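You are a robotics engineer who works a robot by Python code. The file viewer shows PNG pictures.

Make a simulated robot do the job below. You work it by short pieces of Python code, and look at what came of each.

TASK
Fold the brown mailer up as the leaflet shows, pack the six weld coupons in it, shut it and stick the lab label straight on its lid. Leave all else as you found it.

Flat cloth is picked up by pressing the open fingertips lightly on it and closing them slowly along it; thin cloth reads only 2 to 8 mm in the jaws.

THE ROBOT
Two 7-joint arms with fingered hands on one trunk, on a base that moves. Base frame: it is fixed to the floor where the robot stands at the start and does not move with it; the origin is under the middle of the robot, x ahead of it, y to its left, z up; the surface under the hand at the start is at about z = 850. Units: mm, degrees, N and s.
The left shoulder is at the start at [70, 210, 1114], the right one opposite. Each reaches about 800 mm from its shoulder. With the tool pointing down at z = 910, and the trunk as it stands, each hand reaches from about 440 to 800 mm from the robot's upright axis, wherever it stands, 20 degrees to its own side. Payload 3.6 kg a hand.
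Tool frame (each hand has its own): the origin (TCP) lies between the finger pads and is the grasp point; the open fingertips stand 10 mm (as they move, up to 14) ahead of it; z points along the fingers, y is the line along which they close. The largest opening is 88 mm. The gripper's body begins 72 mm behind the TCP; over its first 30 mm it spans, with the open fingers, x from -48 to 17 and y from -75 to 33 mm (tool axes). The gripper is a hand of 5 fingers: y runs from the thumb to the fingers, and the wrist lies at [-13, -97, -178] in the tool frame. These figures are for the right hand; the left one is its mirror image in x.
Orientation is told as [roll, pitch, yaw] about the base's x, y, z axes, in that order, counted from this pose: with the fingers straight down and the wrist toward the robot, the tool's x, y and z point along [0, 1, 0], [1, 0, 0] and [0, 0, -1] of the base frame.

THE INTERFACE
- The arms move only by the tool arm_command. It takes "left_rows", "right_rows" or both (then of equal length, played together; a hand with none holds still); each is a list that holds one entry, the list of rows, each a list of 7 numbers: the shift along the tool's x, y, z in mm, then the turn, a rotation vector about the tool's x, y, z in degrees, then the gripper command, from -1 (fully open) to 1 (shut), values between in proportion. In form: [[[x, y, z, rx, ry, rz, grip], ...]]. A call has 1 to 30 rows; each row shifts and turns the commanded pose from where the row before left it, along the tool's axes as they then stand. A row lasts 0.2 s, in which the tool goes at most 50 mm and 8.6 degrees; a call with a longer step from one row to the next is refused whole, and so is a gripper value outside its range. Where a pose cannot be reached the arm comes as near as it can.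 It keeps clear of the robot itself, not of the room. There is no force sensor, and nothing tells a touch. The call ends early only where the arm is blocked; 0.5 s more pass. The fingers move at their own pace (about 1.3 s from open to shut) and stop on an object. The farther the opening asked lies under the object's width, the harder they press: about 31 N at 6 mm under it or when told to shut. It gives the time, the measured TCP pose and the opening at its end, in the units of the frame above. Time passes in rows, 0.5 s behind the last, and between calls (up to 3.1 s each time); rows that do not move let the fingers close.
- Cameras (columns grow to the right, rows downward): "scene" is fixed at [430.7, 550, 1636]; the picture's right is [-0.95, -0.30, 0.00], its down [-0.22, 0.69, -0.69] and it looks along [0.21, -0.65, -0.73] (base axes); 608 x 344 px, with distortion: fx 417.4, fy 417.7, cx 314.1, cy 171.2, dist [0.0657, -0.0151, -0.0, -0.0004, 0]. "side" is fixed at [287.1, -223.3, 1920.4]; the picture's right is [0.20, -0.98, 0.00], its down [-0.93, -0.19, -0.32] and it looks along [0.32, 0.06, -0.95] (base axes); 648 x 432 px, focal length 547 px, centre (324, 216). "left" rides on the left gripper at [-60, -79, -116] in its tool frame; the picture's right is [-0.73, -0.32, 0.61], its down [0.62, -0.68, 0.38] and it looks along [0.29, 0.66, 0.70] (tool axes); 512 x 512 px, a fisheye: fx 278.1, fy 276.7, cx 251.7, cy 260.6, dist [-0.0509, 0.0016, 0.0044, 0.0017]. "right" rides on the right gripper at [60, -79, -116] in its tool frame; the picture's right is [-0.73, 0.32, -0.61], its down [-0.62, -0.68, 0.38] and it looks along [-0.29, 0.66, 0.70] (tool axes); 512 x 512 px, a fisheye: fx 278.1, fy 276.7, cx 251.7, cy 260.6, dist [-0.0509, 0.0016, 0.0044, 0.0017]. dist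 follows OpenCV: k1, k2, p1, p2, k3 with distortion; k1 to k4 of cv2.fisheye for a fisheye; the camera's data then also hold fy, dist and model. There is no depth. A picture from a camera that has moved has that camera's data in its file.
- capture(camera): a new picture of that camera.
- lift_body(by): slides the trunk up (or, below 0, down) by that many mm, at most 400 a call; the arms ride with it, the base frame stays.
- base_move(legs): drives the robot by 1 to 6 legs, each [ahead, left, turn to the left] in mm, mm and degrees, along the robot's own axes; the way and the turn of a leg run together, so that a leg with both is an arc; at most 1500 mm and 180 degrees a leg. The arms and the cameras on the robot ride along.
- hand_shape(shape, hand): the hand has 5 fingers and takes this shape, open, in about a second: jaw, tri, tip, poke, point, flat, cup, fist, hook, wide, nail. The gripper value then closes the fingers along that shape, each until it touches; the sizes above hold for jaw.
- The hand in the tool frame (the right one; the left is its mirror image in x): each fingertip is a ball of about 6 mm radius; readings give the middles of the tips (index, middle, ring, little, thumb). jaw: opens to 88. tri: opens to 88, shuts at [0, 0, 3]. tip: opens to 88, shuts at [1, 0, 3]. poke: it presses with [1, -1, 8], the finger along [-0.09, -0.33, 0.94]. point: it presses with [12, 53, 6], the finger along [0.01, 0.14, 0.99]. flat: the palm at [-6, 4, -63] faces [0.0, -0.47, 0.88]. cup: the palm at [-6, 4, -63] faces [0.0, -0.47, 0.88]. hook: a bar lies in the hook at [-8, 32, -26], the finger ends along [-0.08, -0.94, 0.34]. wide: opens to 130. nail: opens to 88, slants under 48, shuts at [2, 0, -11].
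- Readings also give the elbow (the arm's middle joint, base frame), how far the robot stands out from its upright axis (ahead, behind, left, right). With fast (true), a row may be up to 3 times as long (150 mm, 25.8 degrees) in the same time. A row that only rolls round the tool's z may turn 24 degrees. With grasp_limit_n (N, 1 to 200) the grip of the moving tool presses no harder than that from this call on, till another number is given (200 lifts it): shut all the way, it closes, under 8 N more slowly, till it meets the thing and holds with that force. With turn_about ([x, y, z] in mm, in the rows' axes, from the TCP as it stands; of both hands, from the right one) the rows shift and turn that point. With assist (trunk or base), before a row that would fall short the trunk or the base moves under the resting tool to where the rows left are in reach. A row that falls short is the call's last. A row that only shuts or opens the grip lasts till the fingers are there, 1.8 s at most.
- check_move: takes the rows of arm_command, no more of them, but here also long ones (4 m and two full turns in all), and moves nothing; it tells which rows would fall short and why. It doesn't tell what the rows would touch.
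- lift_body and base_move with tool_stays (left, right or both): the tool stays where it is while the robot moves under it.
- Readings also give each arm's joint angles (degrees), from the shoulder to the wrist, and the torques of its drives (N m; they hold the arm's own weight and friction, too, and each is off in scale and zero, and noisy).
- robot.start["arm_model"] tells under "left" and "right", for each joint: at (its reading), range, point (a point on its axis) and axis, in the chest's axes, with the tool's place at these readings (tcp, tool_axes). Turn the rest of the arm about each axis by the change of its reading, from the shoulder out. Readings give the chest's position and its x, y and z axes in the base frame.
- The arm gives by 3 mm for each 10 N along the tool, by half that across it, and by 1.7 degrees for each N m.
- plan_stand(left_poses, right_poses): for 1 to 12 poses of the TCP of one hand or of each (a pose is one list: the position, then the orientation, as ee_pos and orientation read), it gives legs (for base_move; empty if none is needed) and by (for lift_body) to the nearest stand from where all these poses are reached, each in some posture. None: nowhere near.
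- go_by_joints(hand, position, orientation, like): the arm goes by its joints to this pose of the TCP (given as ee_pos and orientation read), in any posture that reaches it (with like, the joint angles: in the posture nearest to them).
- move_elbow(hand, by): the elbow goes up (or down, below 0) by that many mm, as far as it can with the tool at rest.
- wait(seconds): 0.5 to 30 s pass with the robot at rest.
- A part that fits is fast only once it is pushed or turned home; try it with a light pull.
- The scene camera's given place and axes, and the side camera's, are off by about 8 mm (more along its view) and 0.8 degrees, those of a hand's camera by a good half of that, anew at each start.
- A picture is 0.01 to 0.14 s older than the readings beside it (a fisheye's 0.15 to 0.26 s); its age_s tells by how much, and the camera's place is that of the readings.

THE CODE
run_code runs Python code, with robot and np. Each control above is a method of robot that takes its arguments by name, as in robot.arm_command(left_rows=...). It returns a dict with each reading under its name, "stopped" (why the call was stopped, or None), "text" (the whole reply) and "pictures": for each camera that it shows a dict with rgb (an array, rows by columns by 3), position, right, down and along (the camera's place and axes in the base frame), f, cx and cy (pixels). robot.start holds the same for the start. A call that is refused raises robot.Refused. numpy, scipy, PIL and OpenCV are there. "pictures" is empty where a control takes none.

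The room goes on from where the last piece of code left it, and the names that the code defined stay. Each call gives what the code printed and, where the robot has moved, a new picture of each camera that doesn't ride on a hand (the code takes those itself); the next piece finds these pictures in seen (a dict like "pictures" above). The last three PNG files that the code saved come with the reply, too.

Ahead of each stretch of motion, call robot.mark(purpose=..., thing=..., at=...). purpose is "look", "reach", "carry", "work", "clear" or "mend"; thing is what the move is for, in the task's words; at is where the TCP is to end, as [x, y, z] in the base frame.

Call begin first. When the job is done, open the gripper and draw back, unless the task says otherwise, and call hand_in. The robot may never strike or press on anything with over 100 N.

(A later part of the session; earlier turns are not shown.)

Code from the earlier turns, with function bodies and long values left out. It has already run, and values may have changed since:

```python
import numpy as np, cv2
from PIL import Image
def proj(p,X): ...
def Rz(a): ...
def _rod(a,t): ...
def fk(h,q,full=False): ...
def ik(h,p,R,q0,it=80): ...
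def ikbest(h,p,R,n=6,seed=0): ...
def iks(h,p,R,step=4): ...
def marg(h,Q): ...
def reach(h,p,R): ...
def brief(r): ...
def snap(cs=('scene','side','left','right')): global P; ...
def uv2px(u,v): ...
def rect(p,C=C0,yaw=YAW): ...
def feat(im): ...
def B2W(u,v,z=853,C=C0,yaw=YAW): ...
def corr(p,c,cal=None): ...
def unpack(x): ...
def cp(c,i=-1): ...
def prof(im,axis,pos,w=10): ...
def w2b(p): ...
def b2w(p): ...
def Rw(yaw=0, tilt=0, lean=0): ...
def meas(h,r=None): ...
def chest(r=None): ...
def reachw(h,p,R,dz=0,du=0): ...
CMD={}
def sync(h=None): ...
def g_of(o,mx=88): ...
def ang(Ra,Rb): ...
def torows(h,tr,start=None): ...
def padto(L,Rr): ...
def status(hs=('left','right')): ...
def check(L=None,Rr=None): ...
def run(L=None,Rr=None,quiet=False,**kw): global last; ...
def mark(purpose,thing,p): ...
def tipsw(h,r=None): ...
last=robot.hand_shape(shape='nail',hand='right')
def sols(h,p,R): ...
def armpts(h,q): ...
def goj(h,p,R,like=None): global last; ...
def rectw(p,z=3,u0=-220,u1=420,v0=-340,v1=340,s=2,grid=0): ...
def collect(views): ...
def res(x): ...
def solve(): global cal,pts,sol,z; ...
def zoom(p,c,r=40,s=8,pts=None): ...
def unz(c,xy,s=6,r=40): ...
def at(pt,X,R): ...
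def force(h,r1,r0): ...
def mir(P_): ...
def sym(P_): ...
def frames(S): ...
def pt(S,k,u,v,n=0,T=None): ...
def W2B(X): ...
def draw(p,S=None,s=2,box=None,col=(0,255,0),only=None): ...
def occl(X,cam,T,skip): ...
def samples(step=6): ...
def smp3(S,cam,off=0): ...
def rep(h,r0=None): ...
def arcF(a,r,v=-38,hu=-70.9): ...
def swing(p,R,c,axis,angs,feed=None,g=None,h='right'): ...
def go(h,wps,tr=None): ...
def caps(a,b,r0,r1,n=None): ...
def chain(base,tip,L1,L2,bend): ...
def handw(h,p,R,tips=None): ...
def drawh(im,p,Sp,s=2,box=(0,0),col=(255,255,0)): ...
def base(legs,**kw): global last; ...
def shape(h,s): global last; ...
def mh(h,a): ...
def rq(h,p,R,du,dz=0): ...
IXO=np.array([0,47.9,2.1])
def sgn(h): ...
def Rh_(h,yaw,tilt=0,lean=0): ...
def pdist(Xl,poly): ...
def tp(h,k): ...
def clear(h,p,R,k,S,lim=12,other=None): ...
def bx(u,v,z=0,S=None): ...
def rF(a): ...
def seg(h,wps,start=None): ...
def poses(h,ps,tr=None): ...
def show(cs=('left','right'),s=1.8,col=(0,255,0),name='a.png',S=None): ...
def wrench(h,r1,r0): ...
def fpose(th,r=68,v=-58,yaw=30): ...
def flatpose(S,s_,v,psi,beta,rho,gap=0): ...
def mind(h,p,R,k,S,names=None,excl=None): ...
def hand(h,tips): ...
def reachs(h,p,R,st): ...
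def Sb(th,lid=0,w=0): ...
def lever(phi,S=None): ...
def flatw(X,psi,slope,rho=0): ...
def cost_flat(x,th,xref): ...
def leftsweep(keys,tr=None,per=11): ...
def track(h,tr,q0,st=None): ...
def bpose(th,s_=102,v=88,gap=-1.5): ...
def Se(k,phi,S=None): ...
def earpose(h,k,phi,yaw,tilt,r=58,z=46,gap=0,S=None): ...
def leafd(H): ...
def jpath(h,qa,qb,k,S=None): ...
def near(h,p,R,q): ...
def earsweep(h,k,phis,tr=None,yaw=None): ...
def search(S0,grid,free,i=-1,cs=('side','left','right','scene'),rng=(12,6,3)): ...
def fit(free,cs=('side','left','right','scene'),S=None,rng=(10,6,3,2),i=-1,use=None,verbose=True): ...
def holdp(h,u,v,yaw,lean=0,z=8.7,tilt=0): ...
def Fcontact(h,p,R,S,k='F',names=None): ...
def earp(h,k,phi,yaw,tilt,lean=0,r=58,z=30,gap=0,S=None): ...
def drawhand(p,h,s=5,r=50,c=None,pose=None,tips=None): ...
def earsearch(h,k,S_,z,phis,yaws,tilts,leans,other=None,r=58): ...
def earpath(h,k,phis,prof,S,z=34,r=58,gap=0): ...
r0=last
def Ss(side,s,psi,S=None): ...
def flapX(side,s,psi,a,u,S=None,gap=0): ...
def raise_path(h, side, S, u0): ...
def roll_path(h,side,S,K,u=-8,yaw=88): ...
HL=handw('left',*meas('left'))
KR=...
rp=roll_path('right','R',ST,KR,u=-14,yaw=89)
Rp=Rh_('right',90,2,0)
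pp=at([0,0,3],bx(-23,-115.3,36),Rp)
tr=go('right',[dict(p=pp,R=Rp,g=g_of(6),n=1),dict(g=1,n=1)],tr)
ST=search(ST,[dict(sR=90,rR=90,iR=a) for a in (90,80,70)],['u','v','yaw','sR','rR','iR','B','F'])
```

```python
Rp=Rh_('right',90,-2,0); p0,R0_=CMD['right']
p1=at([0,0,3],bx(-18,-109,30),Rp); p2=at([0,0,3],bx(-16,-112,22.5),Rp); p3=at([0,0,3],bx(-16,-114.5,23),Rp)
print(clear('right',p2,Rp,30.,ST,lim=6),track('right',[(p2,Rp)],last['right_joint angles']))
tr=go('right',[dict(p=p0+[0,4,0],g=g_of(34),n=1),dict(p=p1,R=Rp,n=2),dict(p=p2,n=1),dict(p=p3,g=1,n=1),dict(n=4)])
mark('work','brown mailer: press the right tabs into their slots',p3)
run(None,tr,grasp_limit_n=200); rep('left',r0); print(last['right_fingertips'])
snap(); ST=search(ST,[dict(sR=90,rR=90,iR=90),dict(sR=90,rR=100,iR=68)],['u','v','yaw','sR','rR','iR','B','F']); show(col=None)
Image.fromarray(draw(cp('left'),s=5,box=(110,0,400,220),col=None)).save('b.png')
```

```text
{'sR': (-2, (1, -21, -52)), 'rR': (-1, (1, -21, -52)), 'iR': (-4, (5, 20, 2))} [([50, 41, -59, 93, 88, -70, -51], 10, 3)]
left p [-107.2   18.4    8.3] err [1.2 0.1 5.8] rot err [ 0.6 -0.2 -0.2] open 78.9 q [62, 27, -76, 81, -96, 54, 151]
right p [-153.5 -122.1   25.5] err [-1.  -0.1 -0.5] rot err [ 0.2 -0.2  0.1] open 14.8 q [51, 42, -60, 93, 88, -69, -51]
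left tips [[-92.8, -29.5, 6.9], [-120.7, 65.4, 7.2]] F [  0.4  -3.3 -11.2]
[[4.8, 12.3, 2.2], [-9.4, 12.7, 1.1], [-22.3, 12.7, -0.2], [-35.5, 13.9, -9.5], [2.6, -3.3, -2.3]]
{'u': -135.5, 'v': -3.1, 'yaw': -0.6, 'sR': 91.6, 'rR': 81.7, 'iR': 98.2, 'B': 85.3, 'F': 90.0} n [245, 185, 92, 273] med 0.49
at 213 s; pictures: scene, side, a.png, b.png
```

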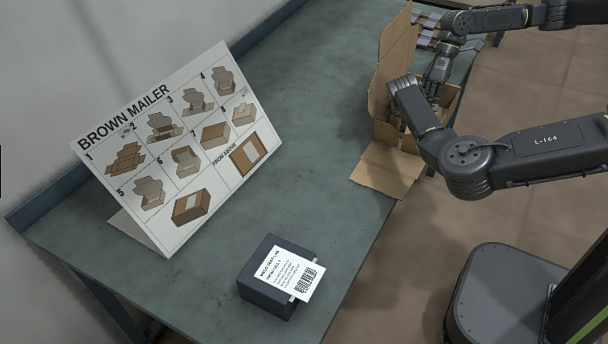

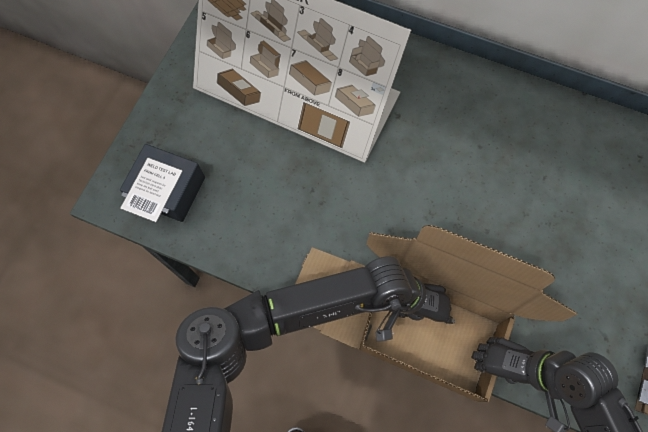

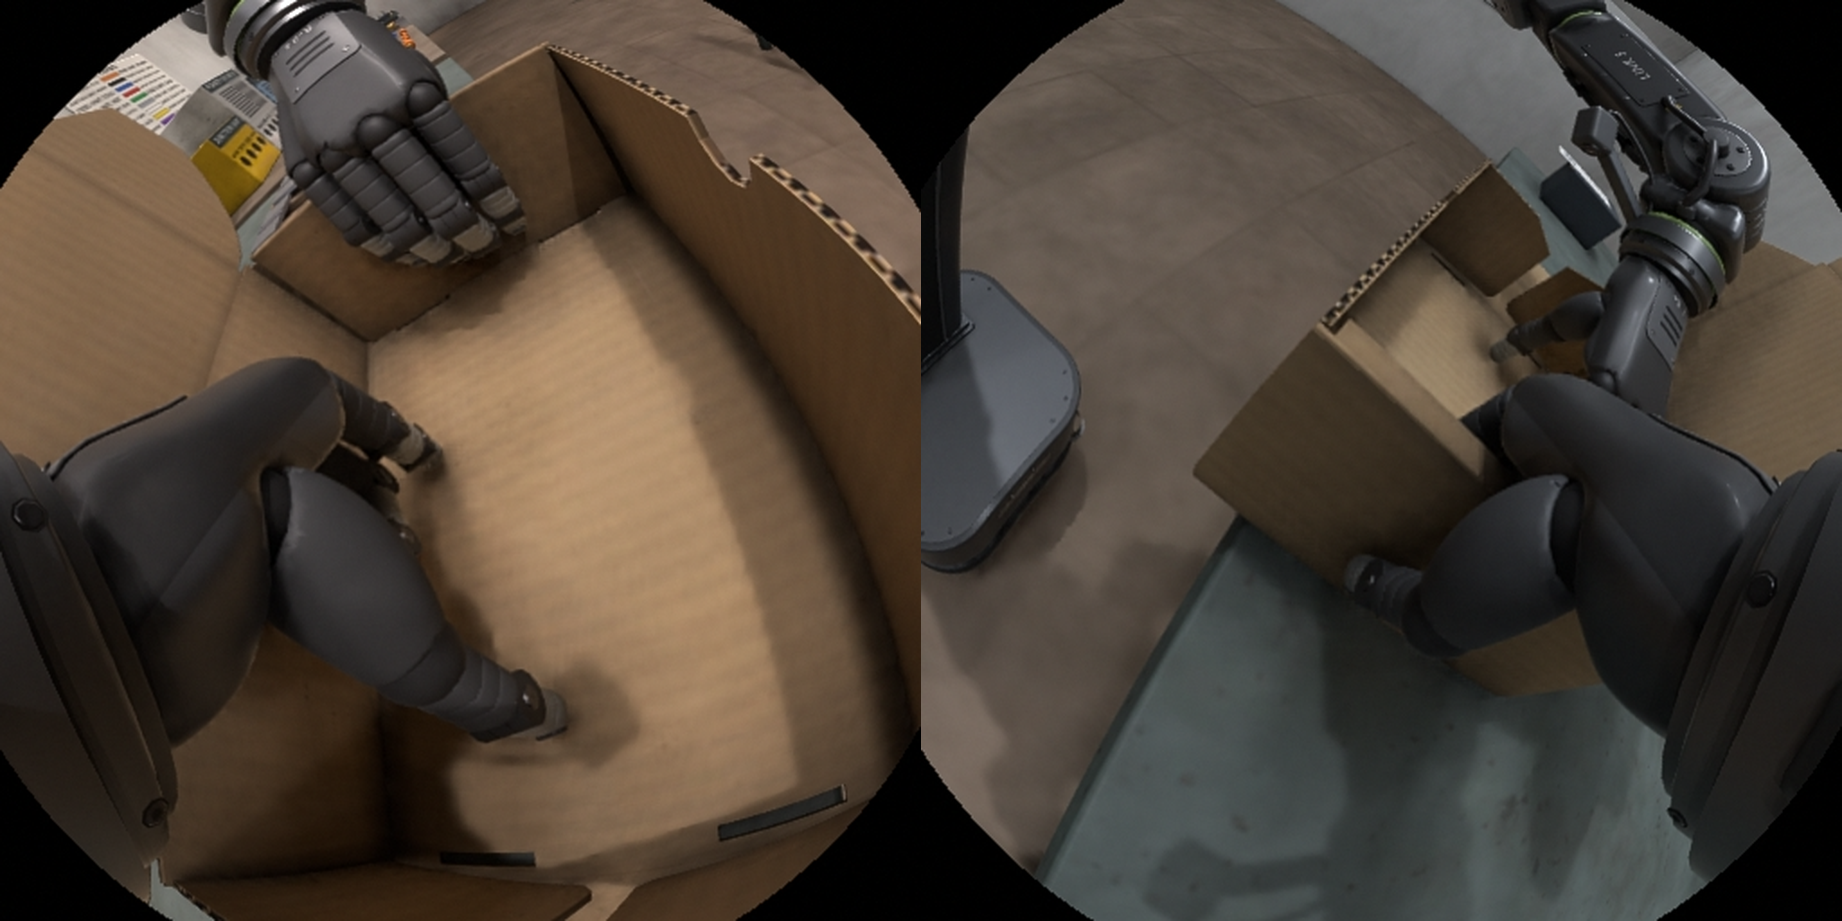

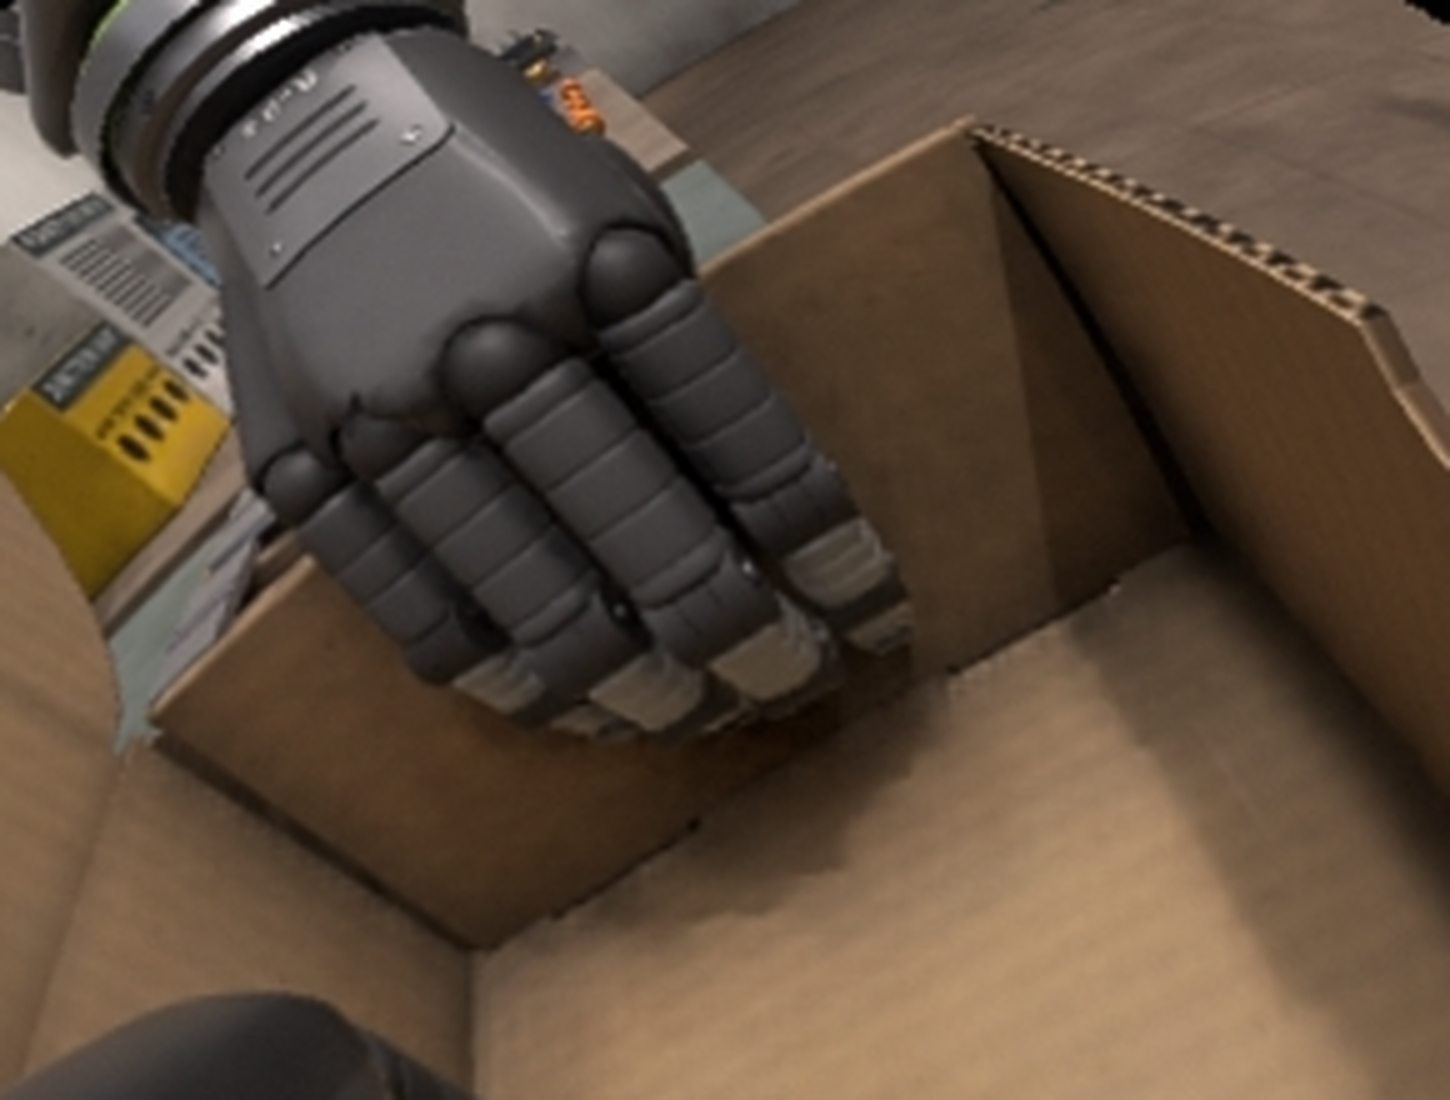

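```python
ST.update(sR=90.5,rR=88,iR=91.5)
pR,RR=CMD['right']; M=Rz(1.0); pR2=pR+[-4,0,0]
S5=dict(ST); c_=np.array([ST['u'],ST['v'],0]); c2=pR2+M@(c_-pR); S5.update(u=c2[0],v=c2[1],yaw=ST['yaw']+1)
print(c2, bx(-71.5,255,0,S5))
def hook_app(h,side,S,tr=None,uin=-199.5):
    sg=1 if side=='L' else -1; Rs=Rh_(h,30,56,-10); vs=bx(-70,sg*255.4,0,S)[1]; R2=Rh_(h,38,46,-8)
    return go(h,[dict(p=at(IXO,[-224,vs-sg*12,24],R2),R=R2,n=3),dict(p=at(IXO,[-226,vs,-8],Rs),R=Rs,n=2),dict(p=at(IXO,[-214,vs,-19],Rs),R=Rs,n=1),dict(p=at(IXO,[uin,vs,-19],Rs),R=Rs,n=1)],tr)
a=holdp('left',-116,20,74,-3,z=22); b=holdp('left',-135,32,73,-4,z=98); R1=Rh_('left',62,16,-4); R2=Rh_('left',50,32,-6)
L=go('left',[dict(p=a[0],R=a[1],n=1),dict(p=b[0],R=b[1],n=2),dict(p=at(IXO,[-170,95,128],R1),R=R1,n=3),dict(p=at(IXO,[-200,175,90],R2),R=R2,n=3)])
n1=len(L); L=hook_app('left','L',S5,L)
u0=-199.5-bx(0,255,0,S5)[0]; psL,K=raise_path('left','L',S5,u0)
for x in L: print(clear('left',x[0],x[1],'nail88',S5,lim=9),end=' ')
rpL=roll_path('left','L',S5,KR,u=-14,yaw=89)
tk=track('left',poses('left',psL+rpL,L),last['left_joint angles']); print([(t[1],t[2]) for t in tk]); print(tk[len(L)-1],tk[-1])
check(poses('left',psL,L),None)
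```

```text
[-141.5531811    -2.80681537    0.        ] [-214.70714337  251.72363036    0.        ]
{} {} {} {} {} {} {} {} {} {} {} {} {'iL': (5, (0, 47, 2))} {'iL': (8, (0, 47, 2))} {'iL': (9, (-2, 48, -8))} {'iL': (2, (-4, 47, -19)), 'table': 2} [(15, 8), (11, 6), (7, 5), (6, 9), (6, 9), (7, 10), (8, 13), (11, 15), (17, 15), (17, 18), (14, 10), (11, 8), (14, 6), (15, 7), (13, 4), (12, 2), (15, 4), (16, 4), (11, 5), (3, 8), (34, 81), (33, 7), (32, 7), (26, 9), (19, 10), (17, 12), (15, 12), (11, 6), (10, 3), (16, 6), (19, 3), (21, 3), (21, 4), (21, 4), (20, 4), (20, 3), (20, 3), (20, 3), (19, 0)]
([-10, 58, -44, 95, -121, -45, 159], 12, 2) ([56, 45, -68, 96, -84, 61, 129], 19, 0)
every row is in reach
left fingertips at the last pose, as now bent (base frame): [[432.0, -314.0, 982.0], [451.0, -251.0, 996.0], [466.0, -248.0, 1000.0], [476.0, -247.0, 1005.0], [450.0, -225.0, 940.0]]
at 215 s; pictures: scene, side
```

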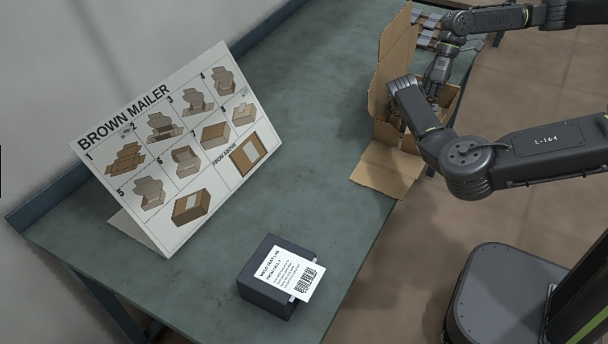

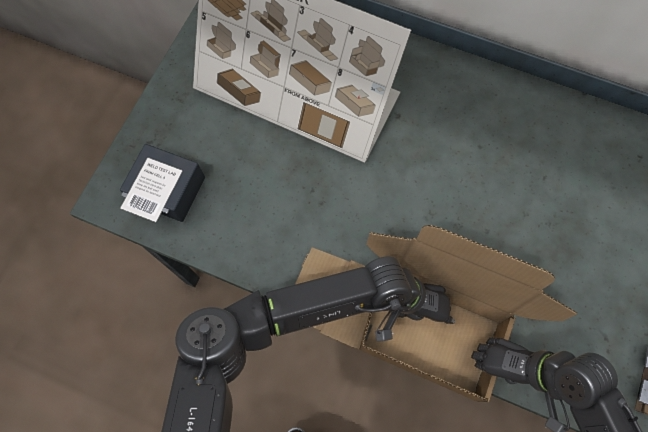

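```python
Lp=L[:n1+3]
Rr=go('right',[dict(n=3),dict(p=pR2,R=M@RR,n=2),dict(n=1),dict(p=pR2+[0,5,0],g=g_of(44),n=4),dict(p=pR2+[0,6,16],n=2)])
mark('reach','brown mailer: left side flap',Lp[-1][0])
run(Lp,Rr); print(last['right_fingertips'])
snap(); ST=fit(['u','v','yaw','sR','B','F','wL','eFL','eBL','lid'],S=S5); show()
c_=proj(cp('left'),W2B(bx(0,-110,40)[None]))[0]
Image.fromarray(np.hstack([draw(cp('side'),s=8,box=(440,290,540,420),col=None),draw(cp('right'),s=4,box=(120,140,380,400),col=None)])).save('b.png')
```

```text
left p [-253.8  262.5   -8.7] err [-2.2  1.2  0.3] rot err [ 0.  -0.2 -0.3] open 77.5 q [-25, 71, -28, 113, -121, -31, 162]
right p [-156.  -115.4   39.7] err [ 0.5  0.6 -2.3] rot err [-0.1 -0.3 -0.4] open 43.5 q [53, 42, -61, 96, 89, -70, -49]
[[4.4, 27.7, 3.5], [-9.0, 28.2, 2.9], [-23.5, 27.8, -0.1], [-34.6, 29.7, -10.9], [-0.1, -29.2, 2.6]]
{'u': -132.2, 'v': -0.1, 'yaw': -1.7, 'sR': 89.7, 'B': 86.5, 'F': 89.2, 'wL': 4.7, 'eFL': 83.9, 'eBL': 87.6, 'lid': -1.1} n [255, 195, 125, 348] med 0.36
at 219 s; pictures: scene, side, a.png, b.png
```

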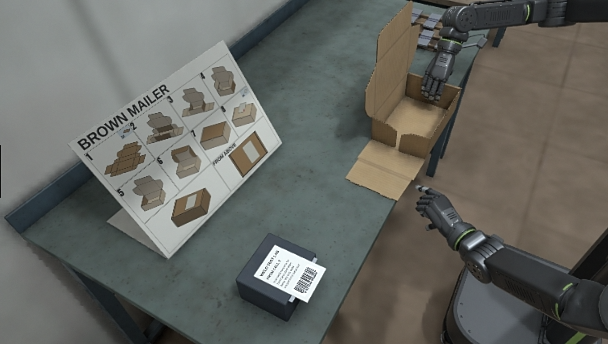

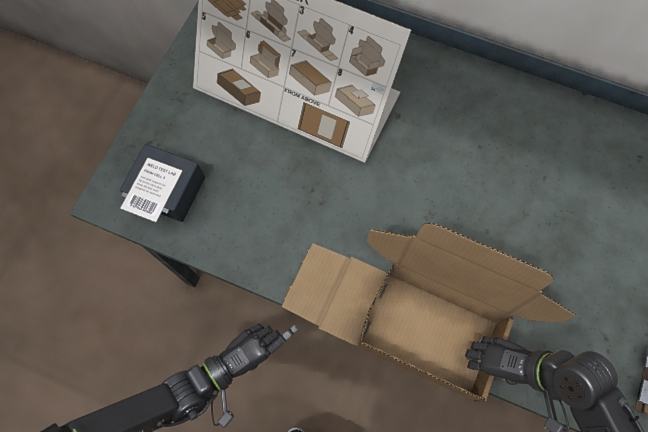

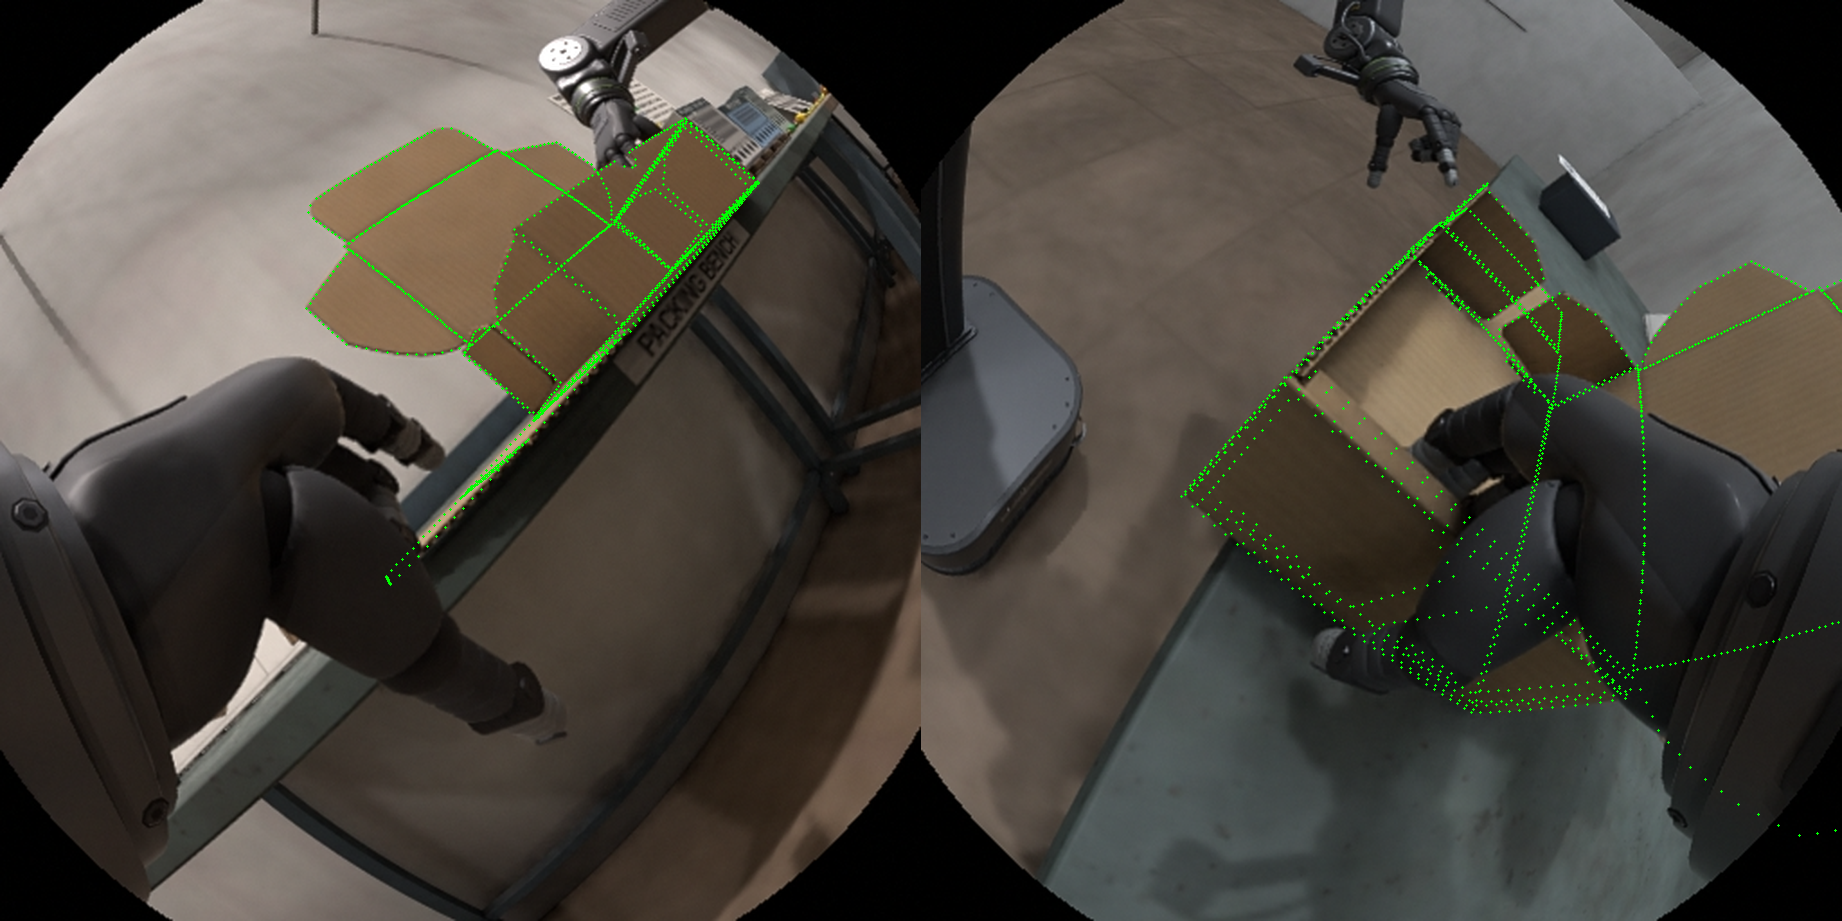

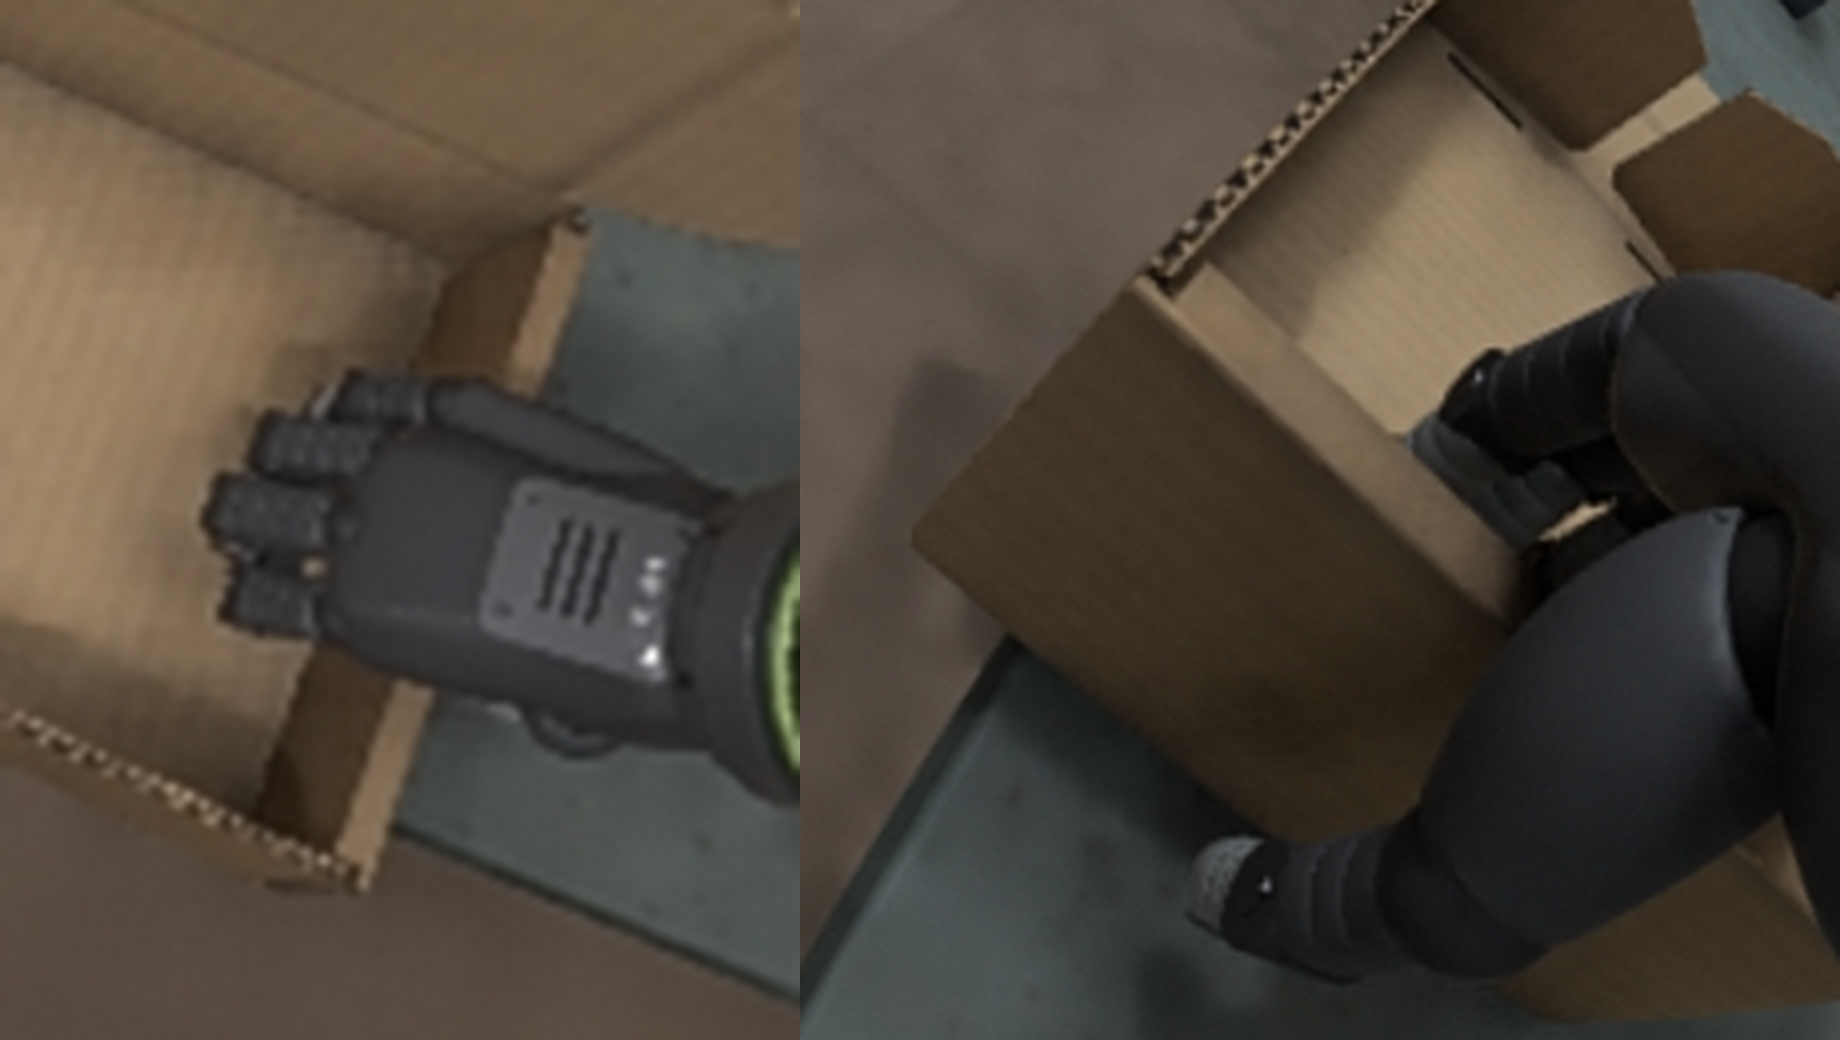

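```python
Rq=Rh_('right',90,0,0); Rl=Rh_('right',88,0,14); IXJ=np.array([5,49,2.])
pc,_=CMD['right']
X0=bx(-52,30,20); X1=bx(-75.5+6.3-13,30,18)
Rr=go('right',[dict(p=np.array([pc[0],-108,82]),g=g_of(62),n=1),dict(p=np.array([pc[0],-92,100]),g=g_of(76),n=1),dict(p=np.array([-160,-55,100]),R=Rh_('right',89,0,5),g=-1,n=1),dict(p=at(IXJ,bx(-42,24,70),Rh_('right',88,0,10)),R=Rh_('right',88,0,10),n=1),dict(p=at(IXJ,X0,Rl),R=Rl,n=2),dict(p=at(IXJ,X1,Rl),n=3)])
S6=dict(ST,u=ST['u']-12.3,yaw=ST['yaw']+0.8)
Xh=bx(2,-42,0,S6); a=holdp('right',Xh[0],Xh[1],85,0,z=17); b=holdp('right',Xh[0],Xh[1],85,0,z=3)
Rr=go('right',[dict(p=a[0],R=a[1],n=3),dict(p=b[0],R=b[1],n=2)],Rr)
for j,x in enumerate(Rr): print(j,clear('right',x[0],x[1],float((1-x[2])*44),ST if j<8 else S6,lim=7))
print([t[1] for t in track('right',Rr,last['right_joint angles'])]); check(None,Rr)
```

```text
0 {}
1 {}
2 {}
3 {}
4 {}
5 {'floor': (6, (-23, 50, 0))}
6 {'floor': (6, (-22, 49, 0))}
7 {'floor': (5, (-22, 49, 0)), 'F': (-3, (5, 48, 2))}
8 {'floor': (4, (-22, 49, 0)), 'F': (0, (5, 48, 2)), 'table': 7}
9 {'floor': (6, (-9, 50, 2))}
10 {'floor': (6, (-9, 50, 2))}
11 {}
12 {'floor': (0, (-9, 50, 3)), 'table': 3}
13 {'floor': (-6, (-9, 50, 3)), 'table': -4}
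[8, 9, 12, 16, 18, 20, 21, 21, 22, 24, 26, 28, 29, 29]
every row is in reach
right fingertips at the last pose, as now bent (base frame): [[429.0, -408.0, 851.0], [442.0, -412.0, 851.0], [456.0, -416.0, 854.0], [468.0, -418.0, 865.0], [417.0, -464.0, 851.0]]
at 221 s; pictures: scene, side
```

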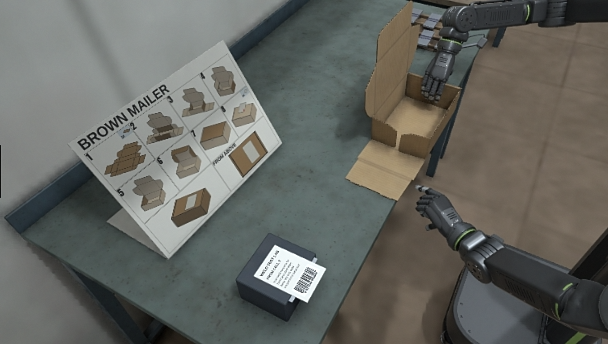

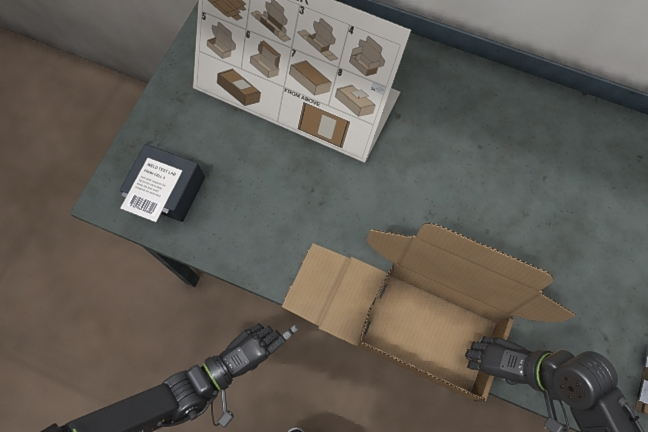

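```python
mark('work','brown mailer: draw it out so the left flap overhangs',Rr[8][0])
run(None,Rr[:9])
snap(); ST=fit(['u','v','yaw','B','F'],S=S6); print(bx(-71.5,255)); show()
```

```text
left p [-253.6  262.7   -8.8] err [-2.   1.4  0.2] rot err [ 0.  -0.2 -0.3] open 77.5 q [-26, 71, -27, 113, -121, -31, 162]
right p [-209.9  -16.2   16.6] err [ 0.   0.7 -2.1] rot err [-0.1  0.   0. ] open 87.9 q [57, 32, -73, 94, 93, -64, -33]
{'u': -144.4, 'v': 1.4, 'yaw': -1.1, 'B': 86.4, 'F': 92.7} n [270, 195, 135, 322] med 0.38
[-211.12288142  257.72906054    0.        ]
at 223 s; pictures: scene, side, a.png
```

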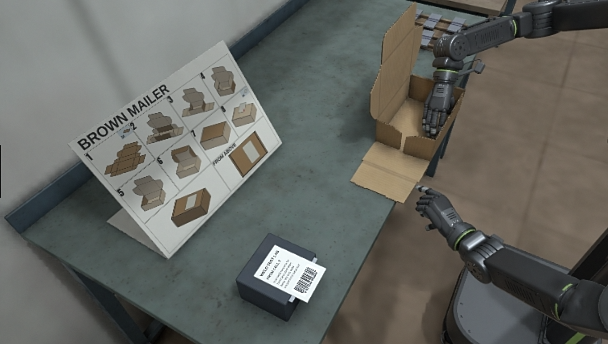

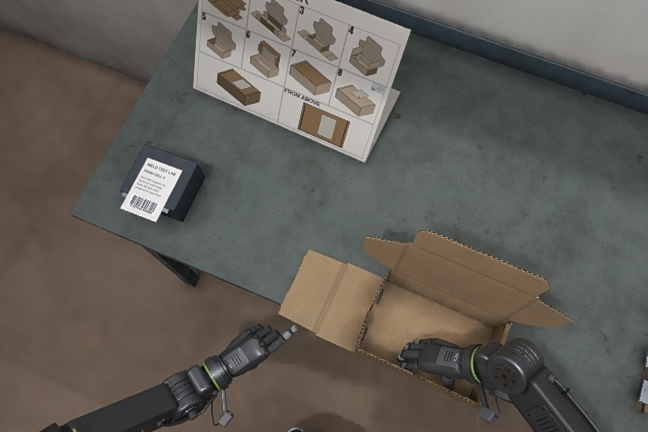

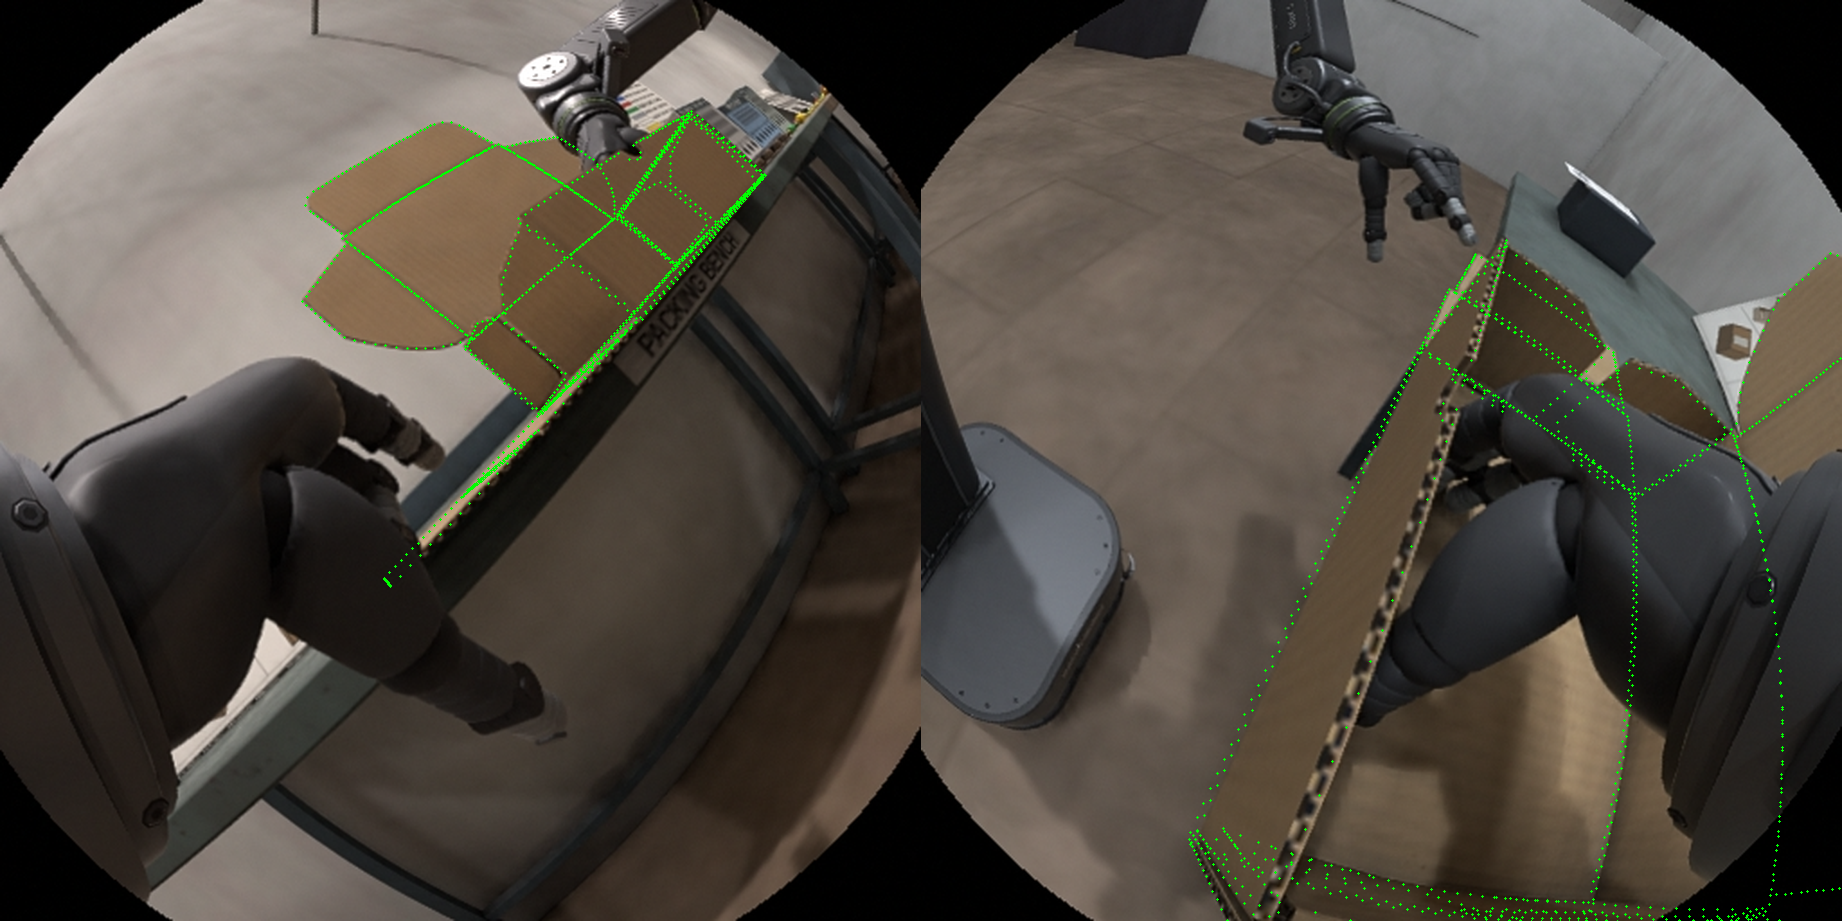

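```python
ST['F']=90.
Xh=bx(2,-42); a=holdp('right',Xh[0],Xh[1],85,0,z=17); b=holdp('right',Xh[0],Xh[1],85,0,z=3)
Rr=go('right',[dict(p=a[0],R=a[1],n=3),dict(p=b[0],R=b[1],n=2)])
Rs=Rh_('left',30,56,-10); vs=bx(-70,255.4)[1]; uin=-200.5
L=go('left',[dict(p=at(IXO,[-228,vs,-8],Rs),R=Rs,n=3),dict(p=at(IXO,[-216,vs,-20],Rs),n=1),dict(p=at(IXO,[uin,vs,-20],Rs),n=2)])
u0=uin-bx(0,255)[0]; psL,K=raise_path('left','L',ST,u0)
print([clear('left',x[0],x[1],'nail88',ST,lim=6) for x in L])
L=poses('left',psL[:4],L)
check(poses('left',psL[4:],L),None)
mark('work','brown mailer: raise the left side wall',psL[-1][0])
r0=last
run(L,Rr); rep('right',r0)
snap(); ST=search(ST,[Ss('L',s,p_) for s,p_ in ((24,12),(27,6),(20,22),(0,0))],['u','v','yaw','sL','rL','iL','F','eFL']); show()
```

```text
[{}, {}, {}, {}, {}, {'iL': (5, (-4, 48, -14)), 'table': 3}]
left hand would fall short: row 12, 13, 14, 15, 16, 17, 18 (row 12: joint 3, 7 at its end (1 is at the shoulder); short by 19.0 mm and 6.0 degrees; another posture of the arm reaches the last pose; with assist the robot looks for a place from which the rows are in reach)
left fingertips at the last pose, as now bent (base frame): [[432.0, -308.0, 980.0], [452.0, -246.0, 996.0], [467.0, -243.0, 1000.0], [476.0, -242.0, 1005.0], [450.0, -219.0, 939.0]]
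left p [-215.9  266.6   24.9] err [-0.   1.   1.5] rot err [-0.  -0.4 -0. ] open 75.1 q [-6, 75, -43, 108, -124, -38, 172]
right p [-142.3  -38.7    8.6] err [0.9 1.8 3.6] rot err [ 1.4 -0.5  0.3] open 84.6 q [57, 34, -72, 90, 87, -56, -40]
right tips [[-142.8, 10.1, 7.8], [-146.2, -89.9, 7.3]] F [  3.5   2.4 -15.8]
{'u': -144.9, 'v': 1.4, 'yaw': -1.2, 'sL': 23.8, 'rL': 11.3, 'iL': 1.4, 'F': 91.7, 'eFL': 85.6} n [295, 218, 165, 321] med 0.43
at 229 s; pictures: scene, side, a.png
```

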